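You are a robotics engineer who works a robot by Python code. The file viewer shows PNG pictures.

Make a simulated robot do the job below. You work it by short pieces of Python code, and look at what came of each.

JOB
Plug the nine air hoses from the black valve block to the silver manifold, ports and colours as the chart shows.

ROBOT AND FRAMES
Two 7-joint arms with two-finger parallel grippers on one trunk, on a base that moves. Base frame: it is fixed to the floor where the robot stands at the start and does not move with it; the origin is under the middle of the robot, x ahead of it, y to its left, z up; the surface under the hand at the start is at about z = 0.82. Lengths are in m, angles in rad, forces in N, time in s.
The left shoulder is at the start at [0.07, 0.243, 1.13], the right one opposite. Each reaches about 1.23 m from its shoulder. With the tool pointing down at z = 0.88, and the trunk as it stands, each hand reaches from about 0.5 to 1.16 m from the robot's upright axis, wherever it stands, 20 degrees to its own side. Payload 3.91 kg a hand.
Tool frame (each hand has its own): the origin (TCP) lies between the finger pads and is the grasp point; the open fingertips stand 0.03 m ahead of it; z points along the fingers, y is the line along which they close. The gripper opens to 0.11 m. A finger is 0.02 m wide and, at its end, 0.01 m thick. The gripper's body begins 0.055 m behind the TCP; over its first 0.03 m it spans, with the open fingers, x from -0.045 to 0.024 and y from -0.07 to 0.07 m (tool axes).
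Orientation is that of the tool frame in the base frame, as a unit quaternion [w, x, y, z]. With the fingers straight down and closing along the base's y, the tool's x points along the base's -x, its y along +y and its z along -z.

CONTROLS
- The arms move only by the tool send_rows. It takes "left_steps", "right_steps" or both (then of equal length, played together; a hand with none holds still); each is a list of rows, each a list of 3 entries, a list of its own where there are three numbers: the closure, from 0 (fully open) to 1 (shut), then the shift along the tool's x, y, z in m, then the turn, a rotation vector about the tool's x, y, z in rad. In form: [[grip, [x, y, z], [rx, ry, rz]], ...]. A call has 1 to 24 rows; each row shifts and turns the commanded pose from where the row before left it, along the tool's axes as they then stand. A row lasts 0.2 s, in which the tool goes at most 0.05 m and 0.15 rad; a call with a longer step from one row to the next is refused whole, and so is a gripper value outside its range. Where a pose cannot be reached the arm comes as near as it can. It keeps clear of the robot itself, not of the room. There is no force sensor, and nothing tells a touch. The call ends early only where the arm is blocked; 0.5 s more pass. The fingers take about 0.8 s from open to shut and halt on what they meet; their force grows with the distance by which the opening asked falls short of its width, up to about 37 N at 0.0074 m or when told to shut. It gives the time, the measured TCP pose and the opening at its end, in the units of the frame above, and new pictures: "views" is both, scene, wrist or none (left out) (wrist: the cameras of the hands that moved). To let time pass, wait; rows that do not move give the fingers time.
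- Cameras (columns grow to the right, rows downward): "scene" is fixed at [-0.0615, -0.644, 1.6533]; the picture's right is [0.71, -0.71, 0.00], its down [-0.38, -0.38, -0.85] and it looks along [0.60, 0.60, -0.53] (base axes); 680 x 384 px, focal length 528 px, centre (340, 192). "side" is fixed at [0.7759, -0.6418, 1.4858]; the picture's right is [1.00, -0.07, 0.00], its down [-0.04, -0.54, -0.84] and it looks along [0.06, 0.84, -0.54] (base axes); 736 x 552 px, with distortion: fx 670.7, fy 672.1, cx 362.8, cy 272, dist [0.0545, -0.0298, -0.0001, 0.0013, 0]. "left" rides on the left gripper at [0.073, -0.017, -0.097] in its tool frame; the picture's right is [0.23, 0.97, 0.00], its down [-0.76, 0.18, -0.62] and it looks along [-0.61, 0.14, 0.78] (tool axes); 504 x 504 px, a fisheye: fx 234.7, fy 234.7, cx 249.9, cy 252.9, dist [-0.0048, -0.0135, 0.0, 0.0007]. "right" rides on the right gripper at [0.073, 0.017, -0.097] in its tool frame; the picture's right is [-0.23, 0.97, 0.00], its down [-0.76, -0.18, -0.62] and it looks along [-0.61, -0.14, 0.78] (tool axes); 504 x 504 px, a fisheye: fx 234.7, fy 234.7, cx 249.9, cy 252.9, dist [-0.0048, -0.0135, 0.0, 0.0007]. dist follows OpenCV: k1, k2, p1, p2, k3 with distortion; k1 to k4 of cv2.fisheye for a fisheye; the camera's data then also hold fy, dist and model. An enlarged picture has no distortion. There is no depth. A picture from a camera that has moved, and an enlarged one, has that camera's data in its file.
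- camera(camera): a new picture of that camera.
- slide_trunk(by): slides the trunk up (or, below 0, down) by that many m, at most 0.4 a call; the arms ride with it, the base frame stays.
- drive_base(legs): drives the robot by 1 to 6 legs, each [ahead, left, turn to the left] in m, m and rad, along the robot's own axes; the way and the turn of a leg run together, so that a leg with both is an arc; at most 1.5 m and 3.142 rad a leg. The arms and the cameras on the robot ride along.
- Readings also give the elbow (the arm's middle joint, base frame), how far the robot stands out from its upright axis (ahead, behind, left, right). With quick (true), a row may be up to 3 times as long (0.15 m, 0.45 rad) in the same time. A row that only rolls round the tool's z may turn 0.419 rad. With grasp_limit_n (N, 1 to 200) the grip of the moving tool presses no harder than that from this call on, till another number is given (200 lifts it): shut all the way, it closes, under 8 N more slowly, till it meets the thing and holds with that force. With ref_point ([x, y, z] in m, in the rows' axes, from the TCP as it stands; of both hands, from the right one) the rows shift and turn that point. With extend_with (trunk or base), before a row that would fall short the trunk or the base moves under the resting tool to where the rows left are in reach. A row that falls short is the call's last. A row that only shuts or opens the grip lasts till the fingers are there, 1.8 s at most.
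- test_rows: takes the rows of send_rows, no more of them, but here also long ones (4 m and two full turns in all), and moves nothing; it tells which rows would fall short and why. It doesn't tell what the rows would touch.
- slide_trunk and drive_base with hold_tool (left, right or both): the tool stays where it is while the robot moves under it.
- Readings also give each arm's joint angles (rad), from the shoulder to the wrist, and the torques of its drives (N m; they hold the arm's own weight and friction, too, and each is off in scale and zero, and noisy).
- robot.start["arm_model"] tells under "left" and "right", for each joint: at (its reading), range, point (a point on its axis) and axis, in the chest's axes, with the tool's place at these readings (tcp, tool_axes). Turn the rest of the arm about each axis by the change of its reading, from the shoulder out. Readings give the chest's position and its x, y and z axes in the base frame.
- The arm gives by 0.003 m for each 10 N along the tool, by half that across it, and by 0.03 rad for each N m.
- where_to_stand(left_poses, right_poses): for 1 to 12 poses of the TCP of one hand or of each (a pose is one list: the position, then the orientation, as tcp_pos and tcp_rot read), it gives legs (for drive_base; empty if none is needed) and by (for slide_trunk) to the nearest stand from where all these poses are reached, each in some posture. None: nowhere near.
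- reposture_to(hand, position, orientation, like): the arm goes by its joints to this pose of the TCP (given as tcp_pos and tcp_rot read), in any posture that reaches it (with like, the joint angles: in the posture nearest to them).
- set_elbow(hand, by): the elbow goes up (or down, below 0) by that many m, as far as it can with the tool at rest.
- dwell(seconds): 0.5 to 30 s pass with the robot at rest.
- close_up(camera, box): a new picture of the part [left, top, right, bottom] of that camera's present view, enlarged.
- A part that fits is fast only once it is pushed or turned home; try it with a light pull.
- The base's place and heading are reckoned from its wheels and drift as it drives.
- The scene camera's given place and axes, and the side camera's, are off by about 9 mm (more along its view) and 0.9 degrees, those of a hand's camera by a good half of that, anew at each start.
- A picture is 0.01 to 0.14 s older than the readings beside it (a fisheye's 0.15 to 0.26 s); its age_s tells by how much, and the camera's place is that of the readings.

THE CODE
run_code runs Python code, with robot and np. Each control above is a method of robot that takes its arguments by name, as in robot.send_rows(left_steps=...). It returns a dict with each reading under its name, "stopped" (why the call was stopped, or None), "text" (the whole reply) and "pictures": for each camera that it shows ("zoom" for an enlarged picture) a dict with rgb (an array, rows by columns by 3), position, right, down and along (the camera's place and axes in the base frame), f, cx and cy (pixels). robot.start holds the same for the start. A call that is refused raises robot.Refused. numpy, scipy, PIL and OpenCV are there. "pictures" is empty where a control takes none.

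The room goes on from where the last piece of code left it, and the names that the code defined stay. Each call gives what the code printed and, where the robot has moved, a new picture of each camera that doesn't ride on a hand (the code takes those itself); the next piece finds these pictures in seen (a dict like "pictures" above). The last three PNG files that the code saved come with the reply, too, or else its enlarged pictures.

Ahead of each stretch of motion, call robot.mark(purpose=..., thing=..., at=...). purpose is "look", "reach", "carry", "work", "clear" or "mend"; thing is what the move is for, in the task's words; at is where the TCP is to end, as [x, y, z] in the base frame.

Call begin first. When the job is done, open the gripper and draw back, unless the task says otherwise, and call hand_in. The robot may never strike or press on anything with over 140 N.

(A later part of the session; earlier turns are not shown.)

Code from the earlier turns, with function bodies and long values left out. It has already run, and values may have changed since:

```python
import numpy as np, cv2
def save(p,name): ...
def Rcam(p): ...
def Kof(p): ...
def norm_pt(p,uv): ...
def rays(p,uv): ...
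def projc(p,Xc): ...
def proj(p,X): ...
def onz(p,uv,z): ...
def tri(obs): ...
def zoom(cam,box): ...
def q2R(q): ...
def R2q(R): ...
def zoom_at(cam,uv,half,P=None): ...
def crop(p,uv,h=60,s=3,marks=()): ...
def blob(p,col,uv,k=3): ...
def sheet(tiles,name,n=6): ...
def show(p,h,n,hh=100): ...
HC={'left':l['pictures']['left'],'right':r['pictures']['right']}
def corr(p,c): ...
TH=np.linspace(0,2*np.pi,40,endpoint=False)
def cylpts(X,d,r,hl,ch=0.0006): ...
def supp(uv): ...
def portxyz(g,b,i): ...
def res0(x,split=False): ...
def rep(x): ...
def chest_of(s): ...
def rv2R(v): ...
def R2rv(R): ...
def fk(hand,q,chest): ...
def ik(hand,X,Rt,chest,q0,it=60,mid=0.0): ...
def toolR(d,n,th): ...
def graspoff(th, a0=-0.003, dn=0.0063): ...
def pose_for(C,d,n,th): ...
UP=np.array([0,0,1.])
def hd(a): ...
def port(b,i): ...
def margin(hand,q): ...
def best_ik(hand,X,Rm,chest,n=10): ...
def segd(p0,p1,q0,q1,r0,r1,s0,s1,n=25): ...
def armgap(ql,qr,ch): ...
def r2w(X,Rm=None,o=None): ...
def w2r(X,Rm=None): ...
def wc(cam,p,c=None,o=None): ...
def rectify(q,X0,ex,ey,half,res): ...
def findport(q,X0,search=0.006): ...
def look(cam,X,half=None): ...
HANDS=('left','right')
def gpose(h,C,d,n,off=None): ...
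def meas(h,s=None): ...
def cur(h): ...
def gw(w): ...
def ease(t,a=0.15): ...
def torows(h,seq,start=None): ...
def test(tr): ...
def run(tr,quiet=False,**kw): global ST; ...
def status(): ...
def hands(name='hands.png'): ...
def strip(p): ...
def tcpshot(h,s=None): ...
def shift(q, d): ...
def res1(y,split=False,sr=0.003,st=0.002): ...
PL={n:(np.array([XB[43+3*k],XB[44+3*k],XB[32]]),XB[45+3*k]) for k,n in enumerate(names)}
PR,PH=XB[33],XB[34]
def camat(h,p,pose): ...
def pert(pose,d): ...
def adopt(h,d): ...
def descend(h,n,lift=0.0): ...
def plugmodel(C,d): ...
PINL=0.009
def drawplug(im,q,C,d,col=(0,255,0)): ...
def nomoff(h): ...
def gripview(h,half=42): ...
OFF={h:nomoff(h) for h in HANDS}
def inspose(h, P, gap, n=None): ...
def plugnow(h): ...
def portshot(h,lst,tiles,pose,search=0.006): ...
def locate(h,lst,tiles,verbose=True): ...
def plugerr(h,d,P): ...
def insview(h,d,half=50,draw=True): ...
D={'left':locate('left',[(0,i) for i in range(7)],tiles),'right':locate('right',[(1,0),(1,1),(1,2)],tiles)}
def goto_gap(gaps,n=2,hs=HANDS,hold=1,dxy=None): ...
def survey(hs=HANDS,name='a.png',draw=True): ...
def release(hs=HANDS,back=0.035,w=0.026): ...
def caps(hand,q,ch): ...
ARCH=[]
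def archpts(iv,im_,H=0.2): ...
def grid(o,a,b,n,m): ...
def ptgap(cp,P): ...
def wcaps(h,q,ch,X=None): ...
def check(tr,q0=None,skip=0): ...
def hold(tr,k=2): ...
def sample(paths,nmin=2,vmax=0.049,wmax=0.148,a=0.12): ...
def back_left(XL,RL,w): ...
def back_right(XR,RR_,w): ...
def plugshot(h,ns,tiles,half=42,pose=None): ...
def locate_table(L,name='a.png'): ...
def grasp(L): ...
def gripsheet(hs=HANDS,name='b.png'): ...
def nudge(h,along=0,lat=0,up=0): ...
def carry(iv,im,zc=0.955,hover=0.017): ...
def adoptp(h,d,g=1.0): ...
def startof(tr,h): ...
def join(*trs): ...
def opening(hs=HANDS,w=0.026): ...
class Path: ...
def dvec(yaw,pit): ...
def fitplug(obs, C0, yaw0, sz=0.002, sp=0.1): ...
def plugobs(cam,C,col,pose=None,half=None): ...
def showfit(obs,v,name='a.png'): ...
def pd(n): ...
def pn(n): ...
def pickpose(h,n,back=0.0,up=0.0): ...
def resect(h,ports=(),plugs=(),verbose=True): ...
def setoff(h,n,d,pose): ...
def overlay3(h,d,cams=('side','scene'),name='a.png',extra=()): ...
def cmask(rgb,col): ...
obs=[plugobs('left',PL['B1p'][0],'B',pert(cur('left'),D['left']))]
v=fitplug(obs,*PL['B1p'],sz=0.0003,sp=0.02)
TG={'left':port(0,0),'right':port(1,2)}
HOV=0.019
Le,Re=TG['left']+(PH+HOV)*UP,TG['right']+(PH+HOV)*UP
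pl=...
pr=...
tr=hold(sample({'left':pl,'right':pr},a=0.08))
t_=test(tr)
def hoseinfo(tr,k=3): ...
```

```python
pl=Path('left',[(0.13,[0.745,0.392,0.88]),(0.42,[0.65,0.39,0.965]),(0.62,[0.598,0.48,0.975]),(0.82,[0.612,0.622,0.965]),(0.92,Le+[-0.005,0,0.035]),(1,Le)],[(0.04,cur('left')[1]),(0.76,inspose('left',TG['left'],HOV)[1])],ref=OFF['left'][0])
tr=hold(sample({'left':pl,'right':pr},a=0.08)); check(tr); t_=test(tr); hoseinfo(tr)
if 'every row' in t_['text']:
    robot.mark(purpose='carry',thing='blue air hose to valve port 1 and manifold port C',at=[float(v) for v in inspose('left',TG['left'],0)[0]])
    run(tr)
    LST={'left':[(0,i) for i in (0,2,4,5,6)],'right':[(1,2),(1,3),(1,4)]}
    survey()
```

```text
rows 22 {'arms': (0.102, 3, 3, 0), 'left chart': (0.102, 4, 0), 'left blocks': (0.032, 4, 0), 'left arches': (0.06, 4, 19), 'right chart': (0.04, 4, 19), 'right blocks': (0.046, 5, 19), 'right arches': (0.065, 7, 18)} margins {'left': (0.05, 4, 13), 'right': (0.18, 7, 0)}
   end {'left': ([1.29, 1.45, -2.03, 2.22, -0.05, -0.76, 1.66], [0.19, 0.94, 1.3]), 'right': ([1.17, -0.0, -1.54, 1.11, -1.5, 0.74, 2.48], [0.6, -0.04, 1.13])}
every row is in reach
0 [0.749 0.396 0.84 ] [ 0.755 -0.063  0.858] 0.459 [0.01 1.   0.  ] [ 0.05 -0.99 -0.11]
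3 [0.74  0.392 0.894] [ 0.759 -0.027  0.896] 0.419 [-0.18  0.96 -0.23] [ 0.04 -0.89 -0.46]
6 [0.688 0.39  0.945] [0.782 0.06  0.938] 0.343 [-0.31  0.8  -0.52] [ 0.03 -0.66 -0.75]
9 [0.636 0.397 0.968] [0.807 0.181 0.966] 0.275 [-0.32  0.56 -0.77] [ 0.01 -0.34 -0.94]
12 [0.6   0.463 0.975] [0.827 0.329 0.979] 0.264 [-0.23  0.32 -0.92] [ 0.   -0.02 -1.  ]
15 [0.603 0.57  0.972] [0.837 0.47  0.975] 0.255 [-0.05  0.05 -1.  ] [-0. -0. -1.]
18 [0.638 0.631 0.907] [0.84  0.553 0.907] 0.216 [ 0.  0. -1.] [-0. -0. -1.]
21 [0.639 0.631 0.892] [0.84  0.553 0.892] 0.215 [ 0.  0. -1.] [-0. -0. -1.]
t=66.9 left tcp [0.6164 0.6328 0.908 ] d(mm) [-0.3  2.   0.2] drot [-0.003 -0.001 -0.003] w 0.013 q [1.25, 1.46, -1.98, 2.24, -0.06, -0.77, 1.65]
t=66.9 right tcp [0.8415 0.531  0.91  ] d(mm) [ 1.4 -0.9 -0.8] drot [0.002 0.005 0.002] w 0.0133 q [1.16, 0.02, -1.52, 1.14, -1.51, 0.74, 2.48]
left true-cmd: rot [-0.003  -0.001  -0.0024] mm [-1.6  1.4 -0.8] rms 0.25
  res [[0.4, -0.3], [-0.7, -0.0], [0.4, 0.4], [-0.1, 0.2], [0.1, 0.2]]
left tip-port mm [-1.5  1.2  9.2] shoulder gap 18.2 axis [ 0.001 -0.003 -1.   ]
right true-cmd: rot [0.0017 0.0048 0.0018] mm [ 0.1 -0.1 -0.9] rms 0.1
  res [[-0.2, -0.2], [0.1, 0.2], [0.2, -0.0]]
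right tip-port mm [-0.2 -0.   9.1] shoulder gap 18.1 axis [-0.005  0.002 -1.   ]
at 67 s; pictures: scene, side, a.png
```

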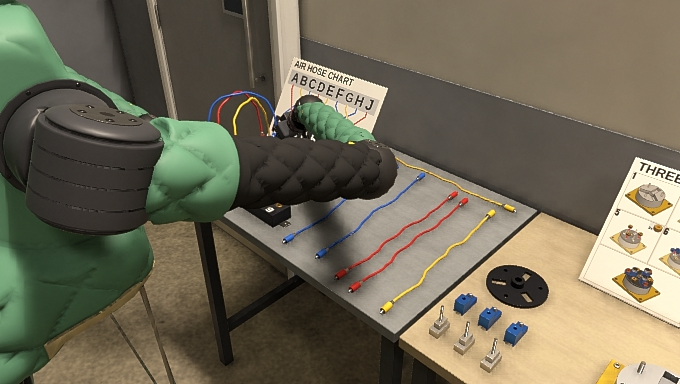

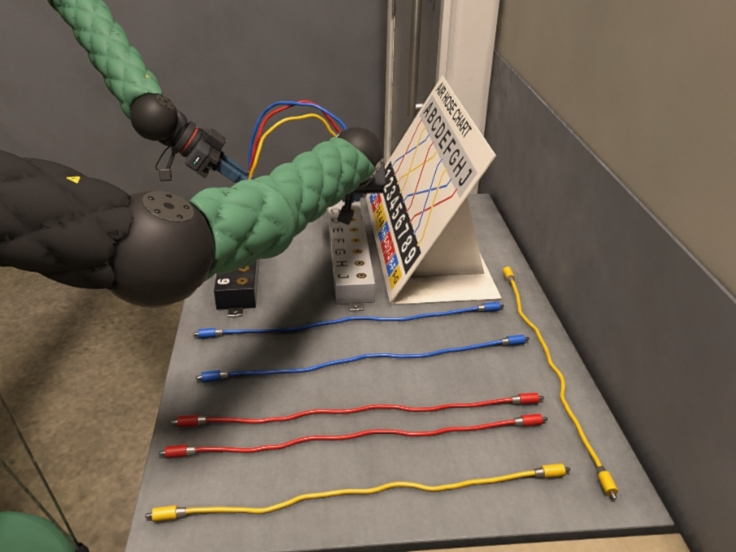

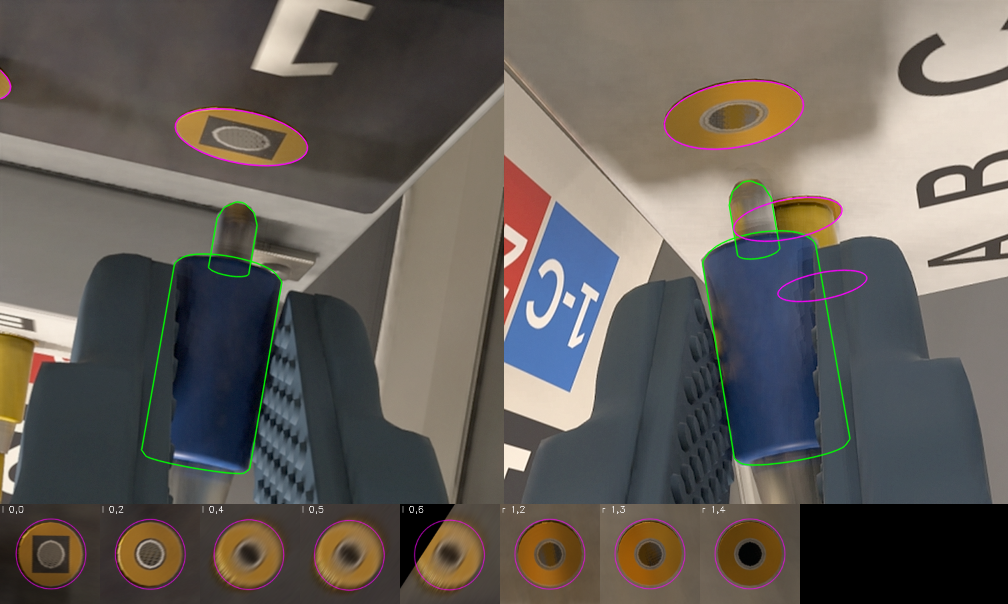

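```python
for h in HANDS: adoptp(h,D[h],0.75)
goto_gap(0.0105,n=3,hold=2); LST['left']=[(0,i) for i in (0,2,4,5)]; survey()
def crossview(name='b.png'):
    X,Rm=pert(cur('right'),D['right']); C=X+Rm@OFF['right'][0]; pose=pert(cur('left'),D['left'])
    p=zoom_at('left',proj(camat('left',HC['left'],pose),C)[0],30); q=camat('left',p,pose); im=(255*(p['rgb']/255.)**0.65).astype(np.uint8)
    drawplug(im,q,C,Rm@OFF['right'][1])
    for i in range(9): cv2.polylines(im,[np.round(proj(q,port(1,i)+0.009*np.c_[np.cos(TH),np.sin(TH),0*TH])*8).astype(np.int32)],True,(255,0,255),1,cv2.LINE_AA,3)
    save(cv2.resize(im,None,fx=1.5,fy=1.5,interpolation=cv2.INTER_CUBIC),name)
crossview()
```

```text
t=68.3 left tcp [0.6181 0.631  0.8997] d(mm) [1.4 0.2 0.4] drot [-0.003 -0.001 -0.003] w 0.013 q [1.24, 1.45, -1.98, 2.22, -0.08, -0.77, 1.67]
t=68.3 right tcp [0.8413 0.5317 0.9021] d(mm) [ 1.2 -0.2 -0.2] drot [0.002 0.005 0.002] w 0.0133 q [1.15, 0.01, -1.52, 1.13, -1.51, 0.74, 2.47]
left true-cmd: rot [-0.003  -0.0011 -0.0024] mm [0.3 1.1 0.3] rms 0.24
  res [[0.5, -0.3], [-0.6, 0.1], [0.0, 0.4], [0.2, 0.5]]
left tip-port mm [0.3 1.  1.8] shoulder gap 10.8 axis [ 0.001 -0.003 -1.   ]
right true-cmd: rot [0.0019 0.0048 0.0024] mm [-0.3 -0.2  0.7] rms 0.28
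  res [[0.8, 0.3], [-0.5, -0.4], [-0.1, 0.2]]
right tip-port mm [-0.6 -0.1  2.2] shoulder gap 11.2 axis [-0.005  0.002 -1.   ]
at 68 s; pictures: scene, side, a.png, b.png
```

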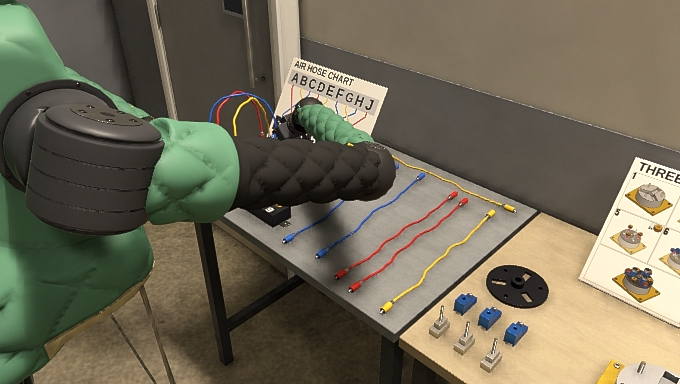

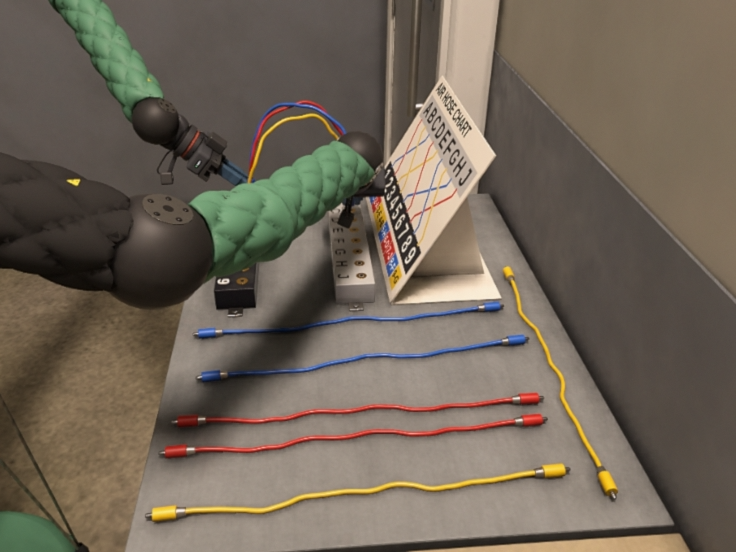

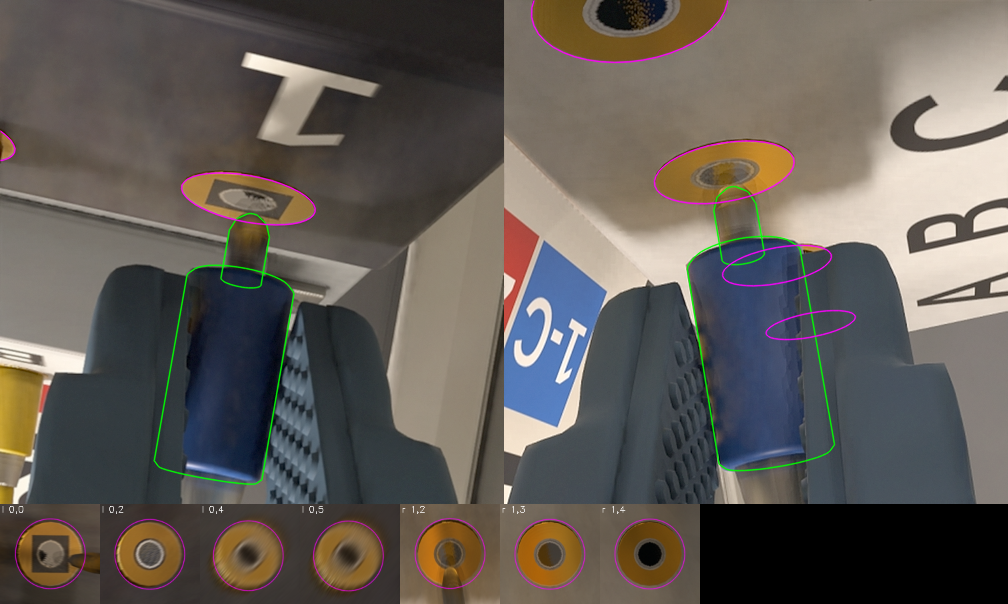

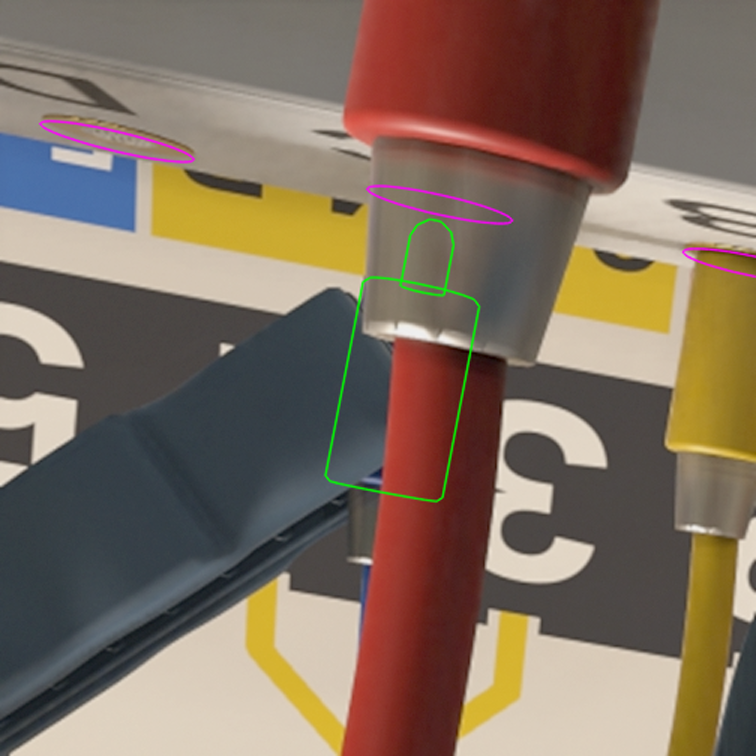

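```python
for h in HANDS: adoptp(h,D[h],0.7)
LST={'left':[(0,i) for i in (2,4,5)],'right':[(1,3),(1,4)]}
robot.mark(purpose='work',thing='press the blue plugs home in ports 1 and C',at=[float(v) for v in inspose('left',TG['left'],0)[0]])
goto_gap(-0.0065,n=5,hold=2); survey()
```

```text
t=69.8 left tcp [0.6175 0.6291 0.8879] d(mm) [ 0.8 -1.7  5.6] drot [ 0.004 -0.019  0.002] w 0.013 q [1.2, 1.43, -1.98, 2.2, -0.14, -0.78, 1.72]
t=69.8 right tcp [0.8425 0.5309 0.8908] d(mm) [ 2.4 -1.   5.5] drot [0.013 0.006 0.004] w 0.0133 q [1.13, 0.0, -1.52, 1.09, -1.49, 0.74, 2.43]
left true-cmd: rot [ 0.0029 -0.0183  0.001 ] mm [-0.6 -0.5  5.6] rms 0.26
  res [[0.4, -0.0], [-0.7, 0.1], [-0.5, 0.3]]
left tip-port mm [ 0.1 -0.4 -9.5] shoulder gap -0.5 axis [ 0.018  0.003 -1.   ]
right true-cmd: rot [0.0121 0.0054 0.0035] mm [0.4 0.1 5.9] rms 0.07
  res [[-0.0, 0.1], [0.2, -0.1]]
right tip-port mm [ 0.1  0.6 -9.3] shoulder gap -0.3 axis [-0.005  0.012 -1.   ]
at 70 s; pictures: scene, side, a.png
```

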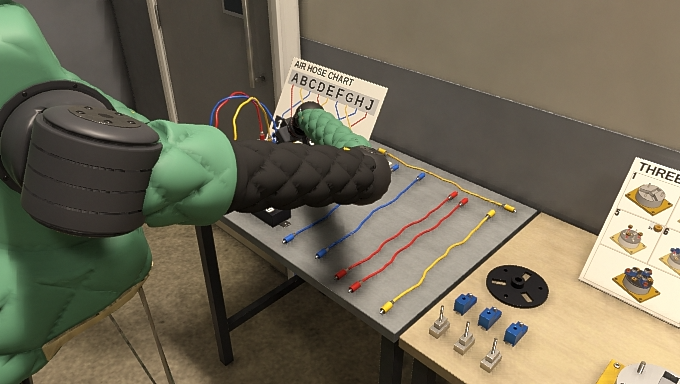

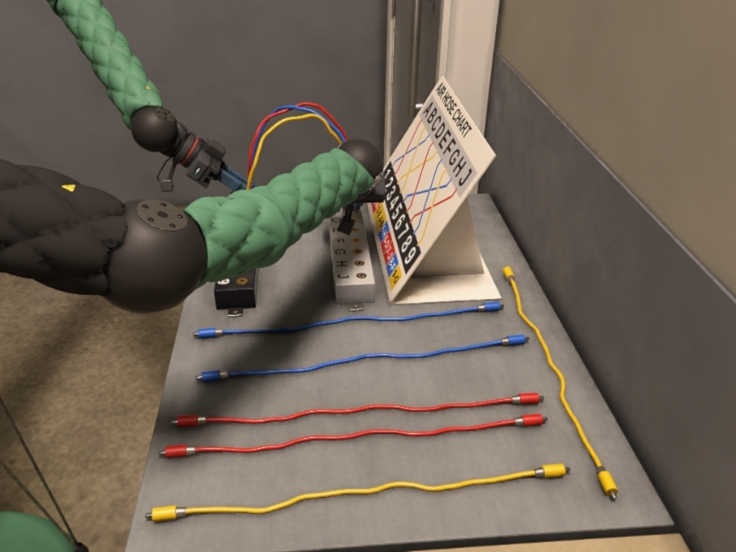

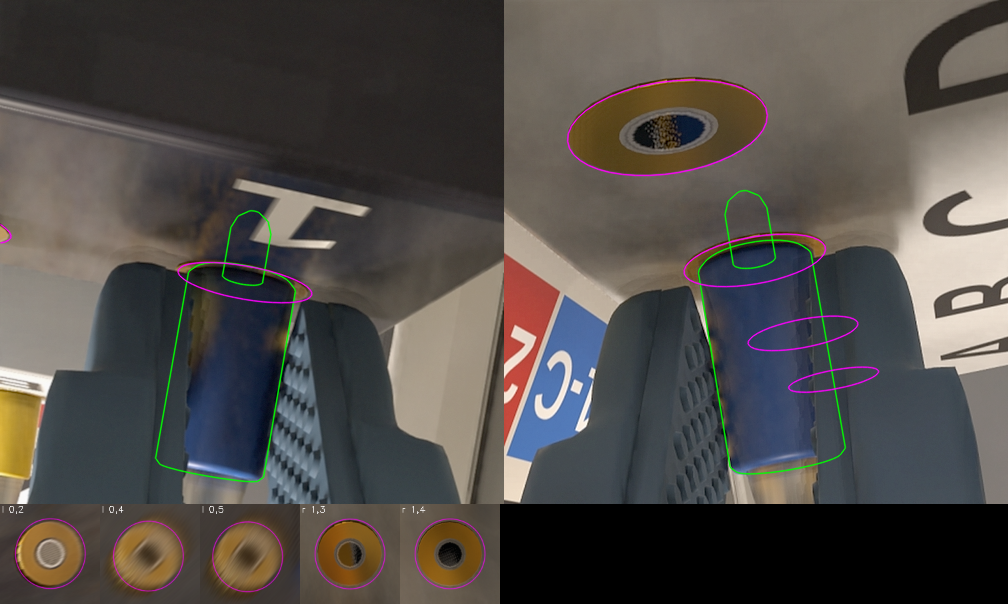

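```python
def pull(label):
    robot.mark(purpose='work',thing='light pull on the '+label,at=[float(v) for v in inspose('left',TG['left'],0.0015)[0]])
    goto_gap(0.0017,n=2,hold=2); survey()
pull('blue plugs in ports 1 and C')
ARCH.append(archpts(0,2))
def back_left(XL,RL,w,st,xs=0.565):
    X0,R0,_=st; X1=X0-0.04*R0[:,2]
    return Path('left',[(0.09,X1),(0.25,[xs,X0[1]-0.16*(X0[1]-XL[1]),0.945]),(0.7,[xs,XL[1]+0.25*(X0[1]-XL[1]),0.955]),(0.9,XL+[-0.01,0.025,0.025]),(1,XL)],[(0.12,R0),(1,RL)],[(0.3,gw(w))],start=st)
def back_right(XR,RR_,w,st):
    X0,R0,_=st; X1=X0-0.04*R0[:,2]
    return Path('right',[(0.09,X1),(0.22,[0.842,X0[1]-0.2*(X0[1]-XR[1]),0.955]),(0.58,[0.89,XR[1]+0.35*(X0[1]-XR[1]),0.98]),(0.88,XR+[-0.015,0.015,0.03]),(1,XR)],[(0.14,R0),(0.95,RR_)],[(0.3,gw(w))],start=st)
def plan_next(nl,nr,wl=0.027,wr=0.027):
    op=opening(); XL,RL=pickpose('left',nl,-0.012,0.035); XR,RR_=pickpose('right',nr,0.0,0.03)
    tr=join(op,hold(sample({'left':back_left(XL,RL,wl,op['left'][-1]),'right':back_right(XR,RR_,wr,op['right'][-1])},a=0.1)))
    qq=check(tr); t_=test(tr); check({'left':[(*pickpose('left',nl),0)],'right':[(*pickpose('right',nr),0)]},qq)
    return tr,'every row' in t_['text']
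def go_next(tr,done,nxt):
    robot.mark(purpose='clear',thing=done,at=[float(v) for v in tr['left'][4][0]])
    if not run({h:s[:2] for h,s in tr.items()},quiet=True): return
    robot.mark(purpose='reach',thing=nxt,at=[float(v) for v in tr['left'][-1][0]])
    run({h:s[2:] for h,s in tr.items()})
tr,ok=plan_next('R2n','R2f')
```

```text
t=70.7 left tcp [0.6177 0.6299 0.8878] d(mm) [ 1.  -0.9 -2.7] drot [ 0.003  0.003 -0.001] w 0.013 q [1.21, 1.43, -1.97, 2.22, -0.1, -0.78, 1.69]
t=70.7 right tcp [0.8427 0.5314 0.8912] d(mm) [ 2.6 -0.5 -2.3] drot [-0.003  0.01   0.001] w 0.0133 q [1.14, 0.0, -1.52, 1.11, -1.5, 0.74, 2.45]
left true-cmd: rot [ 0.0019  0.0028 -0.001 ] mm [-0.1 -0.4 -1.9] rms 0.28
  res [[0.3, -0.2], [-0.6, 0.3], [-0.3, 0.6]]
left tip-port mm [-0.2 -0.4 -9.3] shoulder gap -0.3 axis [-0.003  0.002 -1.   ]
right true-cmd: rot [-0.0028  0.0095  0.0014] mm [ 0.6  0.3 -1.8] rms 0.32
  res [[0.5, -0.4], [-0.5, 0.5]]
right tip-port mm [ 0.2  0.2 -9.2] shoulder gap -0.2 axis [-0.01  -0.003 -1.   ]
rows 23 {'arms': (0.061, 3, 2, 20), 'left chart': (0.244, 6, 0), 'left blocks': (0.053, 6, 0), 'left arches': (0.047, 7, 0), 'right chart': (0.031, 4, 0), 'right blocks': (0.027, 5, 0), 'right arches': (0.036, 7, 0)} margins {'left': (0.1, 4, 6), 'right': (0.36, 5, 19)}
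   end {'left': ([1.18, 0.22, -1.68, 1.55, 1.88, -1.53, 1.33], [0.59, 0.5, 1.14]), 'right': ([1.44, 0.45, -2.03, 1.3, -2.5, 0.7, 1.5], [0.59, -0.28, 1.27])}
every row is in reach
rows 1 {'arms': (0.053, 3, 2, 0), 'left chart': (0.248, 2, 0), 'left blocks': (0.145, 2, 0), 'left arches': (0.078, 1, 0), 'right chart': (0.175, 4, 0), 'right blocks': (0.211, 4, 0), 'right arches': (0.463, 4, 0)} margins {'left': (0.49, 6, 0), 'right': (0.33, 5, 0)}
   end {'left': ([1.15, 0.2, -1.69, 1.48, 1.85, -1.52, 1.28], [0.59, 0.49, 1.12]), 'right': ([1.41, 0.44, -2.03, 1.26, -2.54, 0.68, 1.52], [0.59, -0.27, 1.25])}
at 71 s; pictures: scene, side, a.png
```

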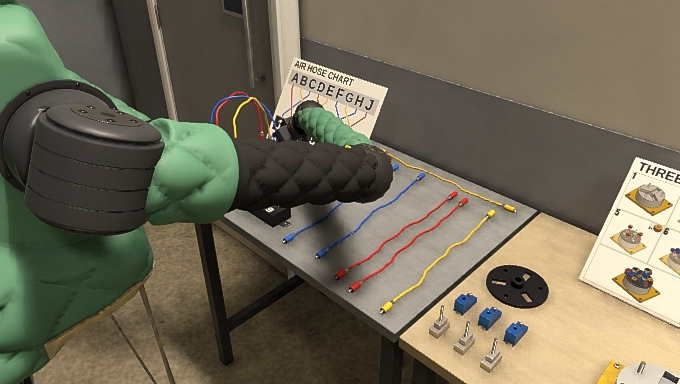

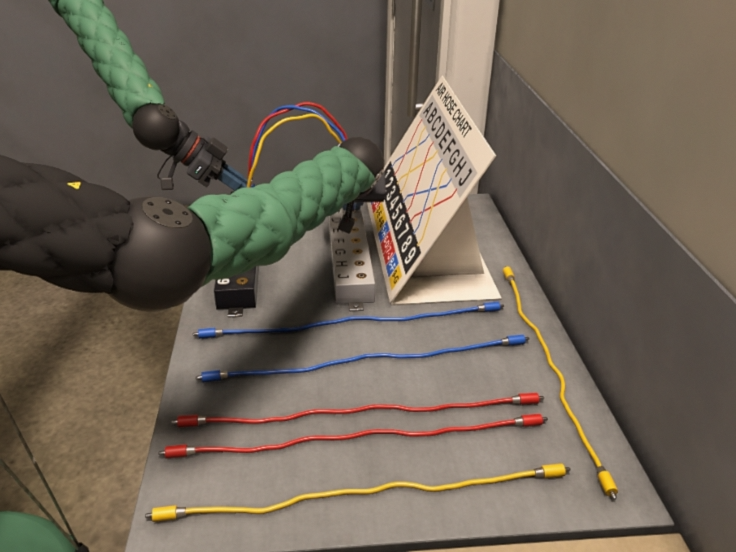

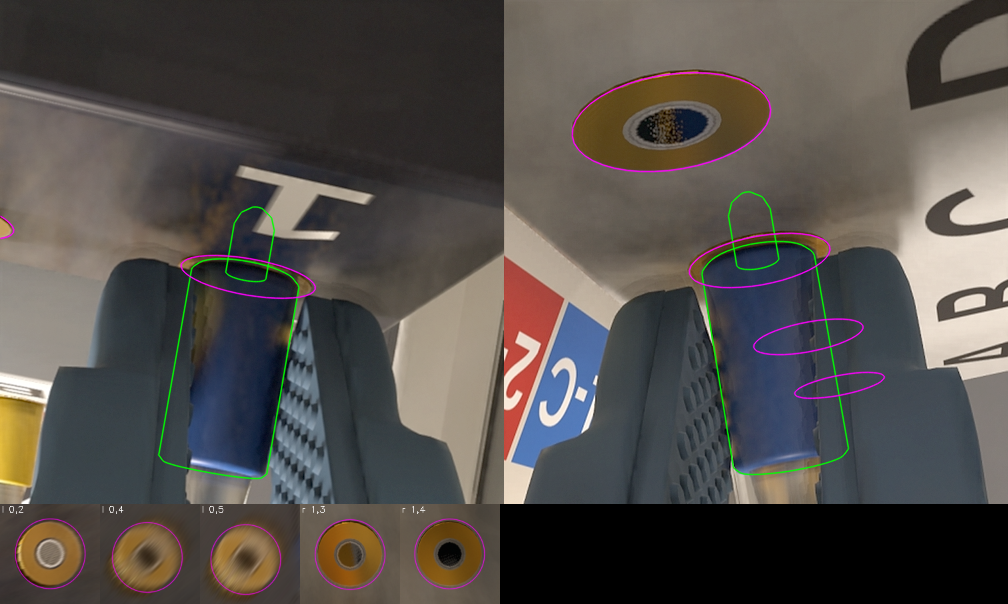

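```python
go_next(tr,'blue air hose 1-C','both plugs of the red air hose for 6-D')
locate_table({'left':['R2n','Y2n','B3n','B2n'],'right':['R2f','Y2f','B3f','B2f','Y3m']}); hands()
```

```text
t=76.9 left tcp [0.5989 0.0226 0.8872] d(mm) [ 2.9 -2.1  0.9] drot [ 0.001 -0.002  0.001] w 0.0262 q [1.22, 0.23, -1.7, 1.59, 1.89, -1.5, 1.35]
t=76.9 right tcp [1.0389 0.0351 0.8792] d(mm) [ 2.   0.5 -1. ] drot [ 0.004  0.004 -0.003] w 0.0261 q [1.47, 0.46, -2.04, 1.34, -2.51, 0.73, 1.53]
left true-cmd: rot [ 0.0018 -0.0018  0.0038] mm [ 1.9 -2.5  0.7] rms 0.19
right true-cmd: rot [ 0.0046  0.0039 -0.0006] mm [ 0.3  0.1 -0.5] rms 0.36
at 77 s; pictures: scene, side, a.png, hands.png
```

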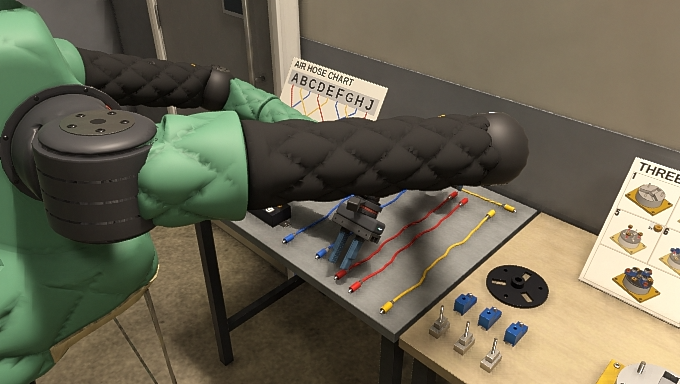

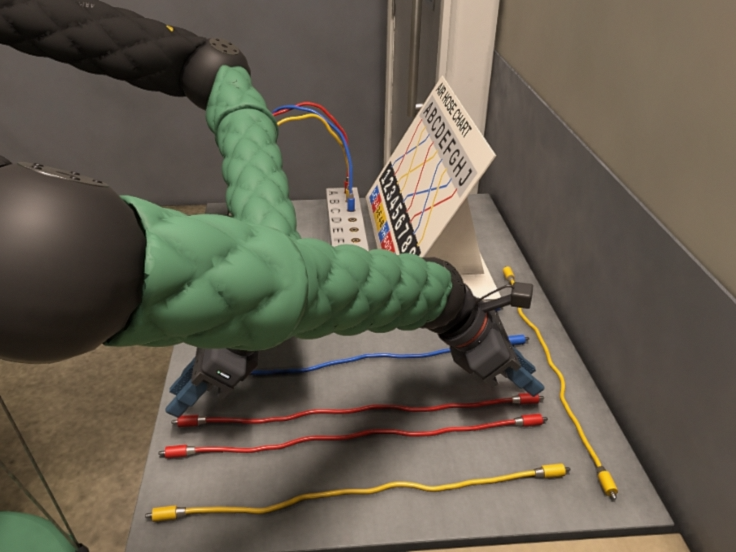

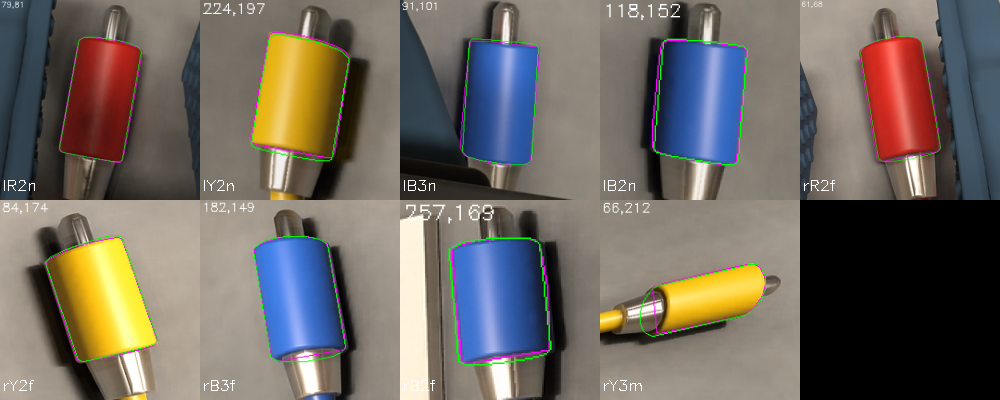

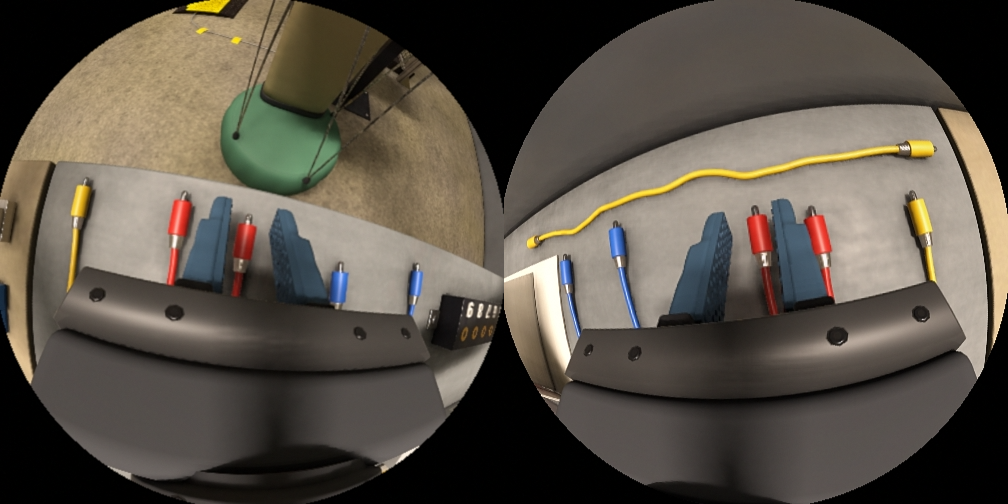

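```python
def do_grasp(L,refs,thing,g=0.8):
    for h in L: adoptp(h,D[h],g)
    tr=grasp(L); check(tr); t_=test(tr)
    if 'every row' not in t_['text']: return False
    robot.mark(purpose='reach',thing=thing,at=[float(v) for v in next(iter(tr.values()))[-1][0]])
    ok=run(tr); locate_table(refs)
    for h,n in L.items(): setoff(h,n,D[h],cur(h))
    gripsheet(); return ok
do_grasp({'left':'R2n','right':'R2f'},{'left':['R3n','Y2n','B2n'],'right':['Y2f','B3f','B2f']},'both plugs of the red air hose for 6-D')
tr=hold(carry(5,3,hover=0.019)); check(tr); t_=test(tr)
```

```text
rows 6 {'arms': (0.055, 3, 2, 3), 'left chart': (0.247, 2, 3), 'left blocks': (0.151, 2, 3), 'left arches': (0.081, 1, 3), 'right chart': (0.173, 4, 0), 'right blocks': (0.211, 4, 3), 'right arches': (0.463, 4, 3)} margins {'left': (0.5, 6, 0), 'right': (0.32, 5, 3)}
   end {'left': ([1.18, 0.22, -1.72, 1.51, 1.88, -1.49, 1.28], [0.6, 0.49, 1.13]), 'right': ([1.42, 0.43, -2.04, 1.28, -2.54, 0.7, 1.54], [0.6, -0.27, 1.25])}
every row is in reach
t=78.6 left tcp [0.6092 0.0245 0.8513] d(mm) [ 1.2 -0.5 -0.3] drot [0.002 0.002 0.003] w 0.0135 q [1.18, 0.22, -1.72, 1.52, 1.86, -1.49, 1.29]
t=78.6 right tcp [1.0398 0.0363 0.8501] d(mm) [ 2.9  1.7 -0.4] drot [ 0.006  0.001 -0.002] w 0.0131 q [1.41, 0.44, -2.02, 1.29, -2.56, 0.71, 1.54]
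left true-cmd: rot [0.0026 0.0021 0.0035] mm [-0.  -0.   0.6] rms 0.2
right true-cmd: rot [ 0.0052  0.0013 -0.0012] mm [ 0.9  1.9 -0.1] rms 0.13
left plug in hand: along -0.1 up -1.0 mm, tilt -0.002
right plug in hand: along -0.9 up -0.2 mm, tilt 0.001
rows 21 {'arms': (0.053, 3, 2, 0), 'left chart': (0.251, 2, 0), 'left blocks': (0.073, 6, 18), 'left arches': (0.066, 4, 18), 'right chart': (0.04, 4, 18), 'right blocks': (0.044, 5, 18), 'right arches': (0.078, 7, 18)} margins {'left': (0.13, 4, 13), 'right': (0.32, 5, 0)}
   end {'left': ([1.48, 1.0, -2.29, 2.32, -0.03, -1.2, 1.95], [0.42, 0.85, 1.3]), 'right': ([1.17, 0.07, -1.56, 1.18, -1.48, 0.72, 2.47], [0.6, -0.08, 1.14])}
every row is in reach
at 79 s; pictures: scene, side, a.png, b.png
```

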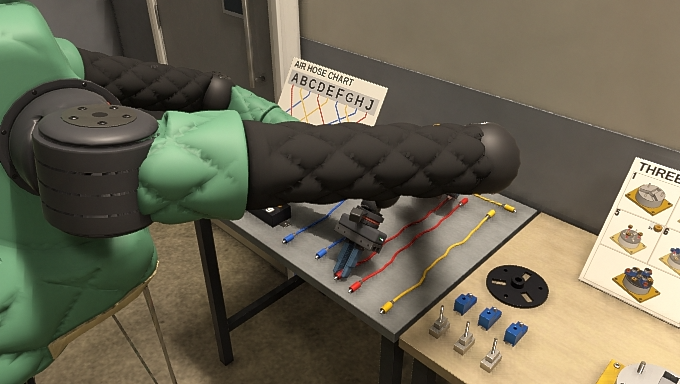

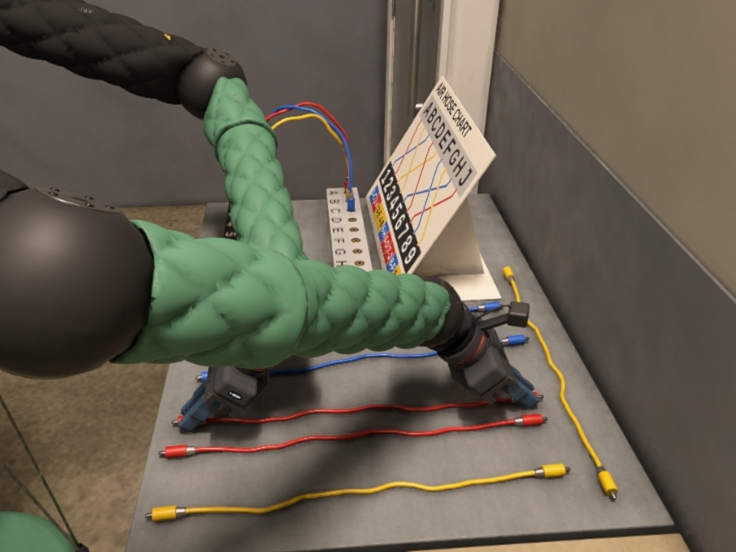

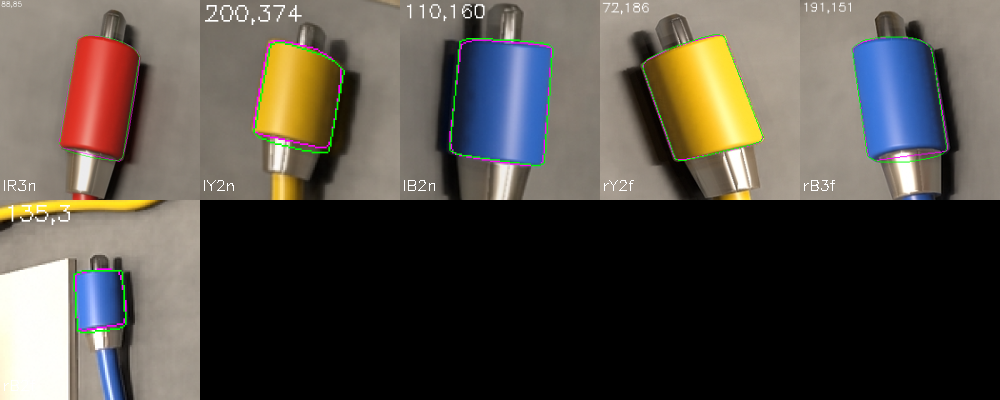

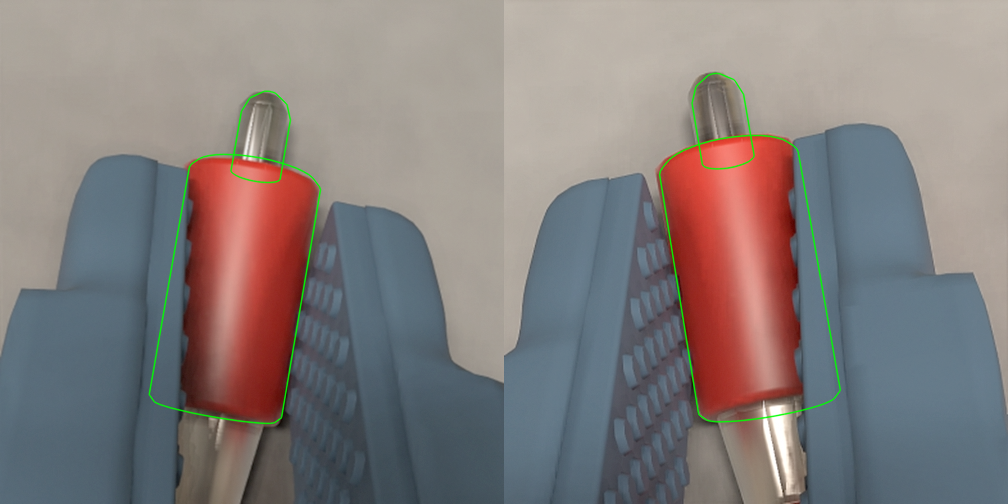

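```python
TG={'left':port(0,5),'right':port(1,3)}
robot.mark(purpose='carry',thing='red air hose to valve port 6 and manifold port D',at=[float(v) for v in inspose('left',TG['left'],0)[0]])
run(tr)
LST={'left':[(0,i) for i in (2,4,5,6,7,8)],'right':[(1,3),(1,4),(1,5)]}
survey()
```

```text
t=83.9 left tcp [0.6187 0.4313 0.9088] d(mm) [0.9 0.7 0.3] drot [0.002 0.002 0.001] w 0.0135 q [1.35, 1.04, -2.13, 2.33, -0.02, -1.23, 1.85]
t=83.9 right tcp [0.8421 0.4907 0.9109] d(mm) [ 1.5 -0.3  1.8] drot [-0.004  0.004  0.   ] w 0.0131 q [1.19, 0.09, -1.58, 1.21, -1.46, 0.71, 2.48]
left true-cmd: rot [0.0002 0.0014 0.0015] mm [-0.4  2.4 -1.2] rms 0.22
  res [[0.1, -0.5], [0.5, -0.4], [-0.6, 0.2], [0.3, 0.2], [-0.0, 0.1], [-0.1, 0.2]]
left tip-port mm [-0.4  2.5  8.8] shoulder gap 17.8 axis [-0.001  0.    -1.   ]
right true-cmd: rot [-0.0037  0.004   0.0002] mm [ 0.3 -0.   0.7] rms 0.17
  res [[-0.1, 0.2], [-0.1, -0.4], [0.4, 0.1]]
right tip-port mm [ 0.1 -0.2 10.6] shoulder gap 19.6 axis [-0.004 -0.004 -1.   ]
at 84 s; pictures: scene, side, a.png
```

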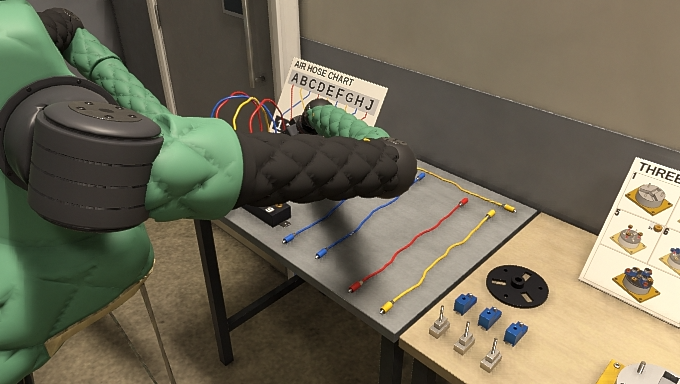

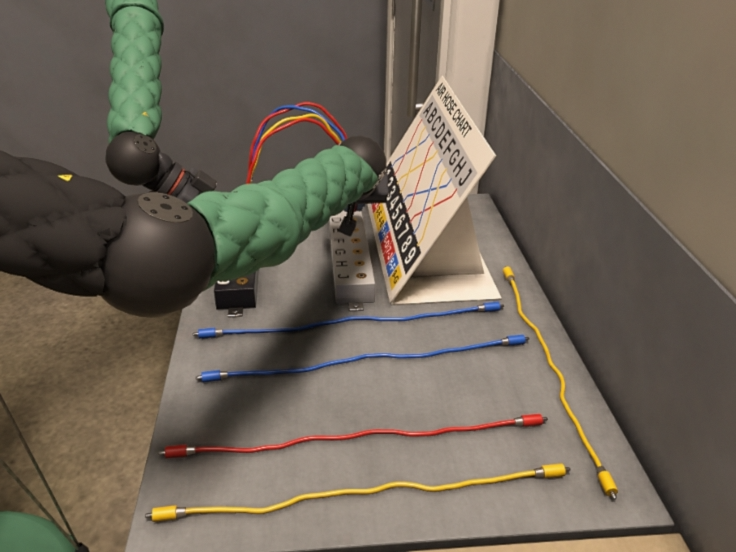

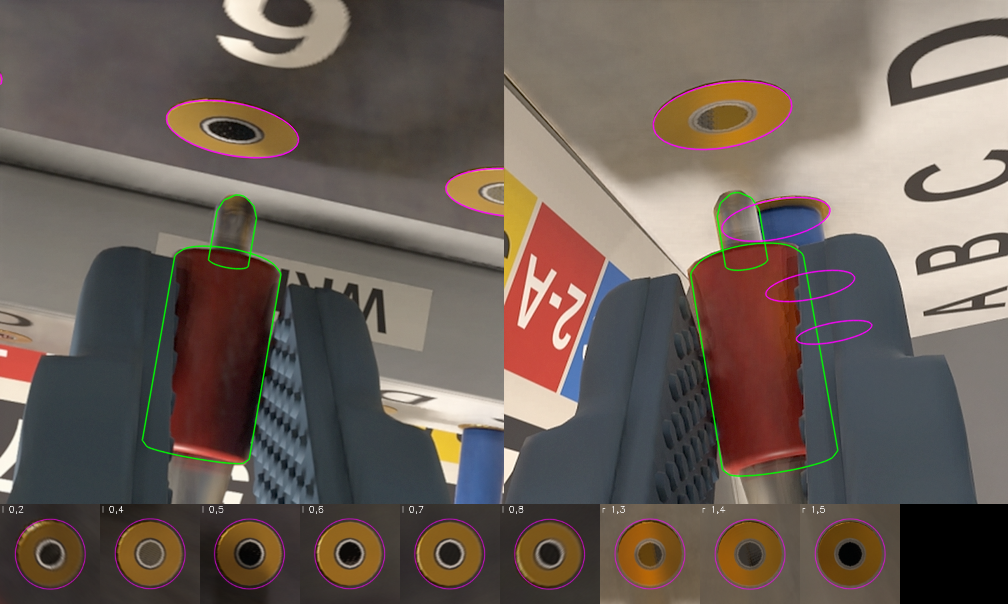

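```python
def tiperr(h):
    X,Rm=pert(cur(h),D[h]); c,a=OFF[h]; return (X+Rm@(c+(PH+PINL)*a)-TG[h])*1000
def plug_in(label,idx):
    for h in HANDS: adoptp(h,D[h],0.8)
    if not goto_gap(0.0105,n=3,hold=2): return False
    for h in HANDS: LST[h]=[x_ for x_ in LST[h] if x_[1]!=idx[h]]
    survey(name='a1.png')
    if max(np.hypot(*tiperr(h)[:2]) for h in HANDS)>1.5: print('not lined up'); return False
    for h in HANDS: adoptp(h,D[h],0.7)
    robot.mark(purpose='work',thing='press home the '+label,at=[float(v) for v in inspose('left',TG['left'],0)[0]])
    if not goto_gap(-0.0065,n=5,hold=2): return False
    survey(name='a2.png')
    if max(tiperr(h)[2] for h in HANDS)>-8.8: print('not seated'); return False
    pull(label); return max(tiperr(h)[2] for h in HANDS)<-8.6
nudge('right',0,-0.15)
print('holds:',plug_in('red plugs in ports 6 and D',{'left':5,'right':3}))
```

```text
t=85.1 left tcp [0.6199 0.4282 0.9008] d(mm) [ 2.1 -2.4  0.8] drot [-0.     0.002  0.   ] w 0.0135 q [1.34, 1.03, -2.13, 2.32, -0.04, -1.23, 1.86]
t=85.1 right tcp [0.8405 0.4916 0.9004] d(mm) [ 0.   0.6 -0.2] drot [-0.003  0.006  0.001] w 0.0131 q [1.18, 0.08, -1.58, 1.2, -1.46, 0.7, 2.47]
left true-cmd: rot [-0.0008  0.0014  0.0007] mm [-0.2 -1.2  0.4] rms 0.18
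  res [[0.5, -0.2], [-0.2, -0.3], [0.3, 0.2], [-0.4, 0.1], [0.1, 0.2]]
left tip-port mm [-0.2 -1.2  1.9] shoulder gap 10.9 axis [-0.001 -0.001 -1.   ]
right true-cmd: rot [-0.0026  0.0052  0.0008] mm [-0.1  0.4 -0.3] rms 0.02
  res [[-0.0, 0.0], [0.0, -0.1]]
right tip-port mm [-0.4  0.3  1.2] shoulder gap 10.2 axis [-0.005 -0.003 -1.   ]
t=86.6 left tcp [0.6177 0.4307 0.8887] d(mm) [-0.1  0.1  5.7] drot [ 0.004 -0.014  0.006] w 0.0135 q [1.3, 1.03, -2.13, 2.29, -0.08, -1.23, 1.87]
t=86.6 right tcp [0.8416 0.4907 0.8902] d(mm) [ 1.2 -0.3  6.6] drot [0.005 0.006 0.004] w 0.0131 q [1.16, 0.07, -1.58, 1.17, -1.44, 0.7, 2.43]
left true-cmd: rot [ 0.0026 -0.0129  0.0061] mm [-0.3 -0.1  5.3] rms 0.2
  res [[-0.1, -0.0], [0.4, -0.1], [-0.5, -0.3], [0.0, 0.4], [0.2, 0.3]]
left tip-port mm [ 0.2  0.1 -9.8] shoulder gap -0.8 axis [ 0.013  0.003 -1.   ]
right true-cmd: rot [0.0042 0.0054 0.0036] mm [ 0.1 -0.3  6.2] rms 0.07
  res [[0.1, 0.1], [0.0, -0.1]]
right tip-port mm [-0.2 -0.1 -9.2] shoulder gap -0.2 axis [-0.005  0.004 -1.   ]
t=87.5 left tcp [0.6194 0.4303 0.8898] d(mm) [ 1.6 -0.3 -1.4] drot [0.    0.008 0.005] w 0.0135 q [1.32, 1.03, -2.14, 2.3, -0.05, -1.22, 1.87]
t=87.5 right tcp [0.8417 0.4911 0.8905] d(mm) [ 1.3  0.1 -1.3] drot [-0.009  0.01   0.006] w 0.0131 q [1.18, 0.08, -1.59, 1.19, -1.45, 0.7, 2.46]
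left true-cmd: rot [-0.0004  0.0072  0.004 ] mm [ 0.3  0.  -2.3] rms 0.12
  res [[-0.0, -0.1], [0.0, -0.1], [0.4, -0.0], [-0.2, 0.0], [-0.2, 0.2]]
left tip-port mm [ 0.   0.1 -9.7] shoulder gap -0.7 axis [-0.007 -0.    -1.   ]
right true-cmd: rot [-0.0084  0.0092  0.005 ] mm [ 0.2 -0.1 -1.7] rms 0.1
  res [[-0.1, 0.0], [0.2, -0.1]]
right tip-port mm [-0.3 -0.4 -9.2] shoulder gap -0.2 axis [-0.009 -0.008 -1.   ]
holds: True
at 88 s; pictures: scene, side, a1.png, a2.png, a.png
```

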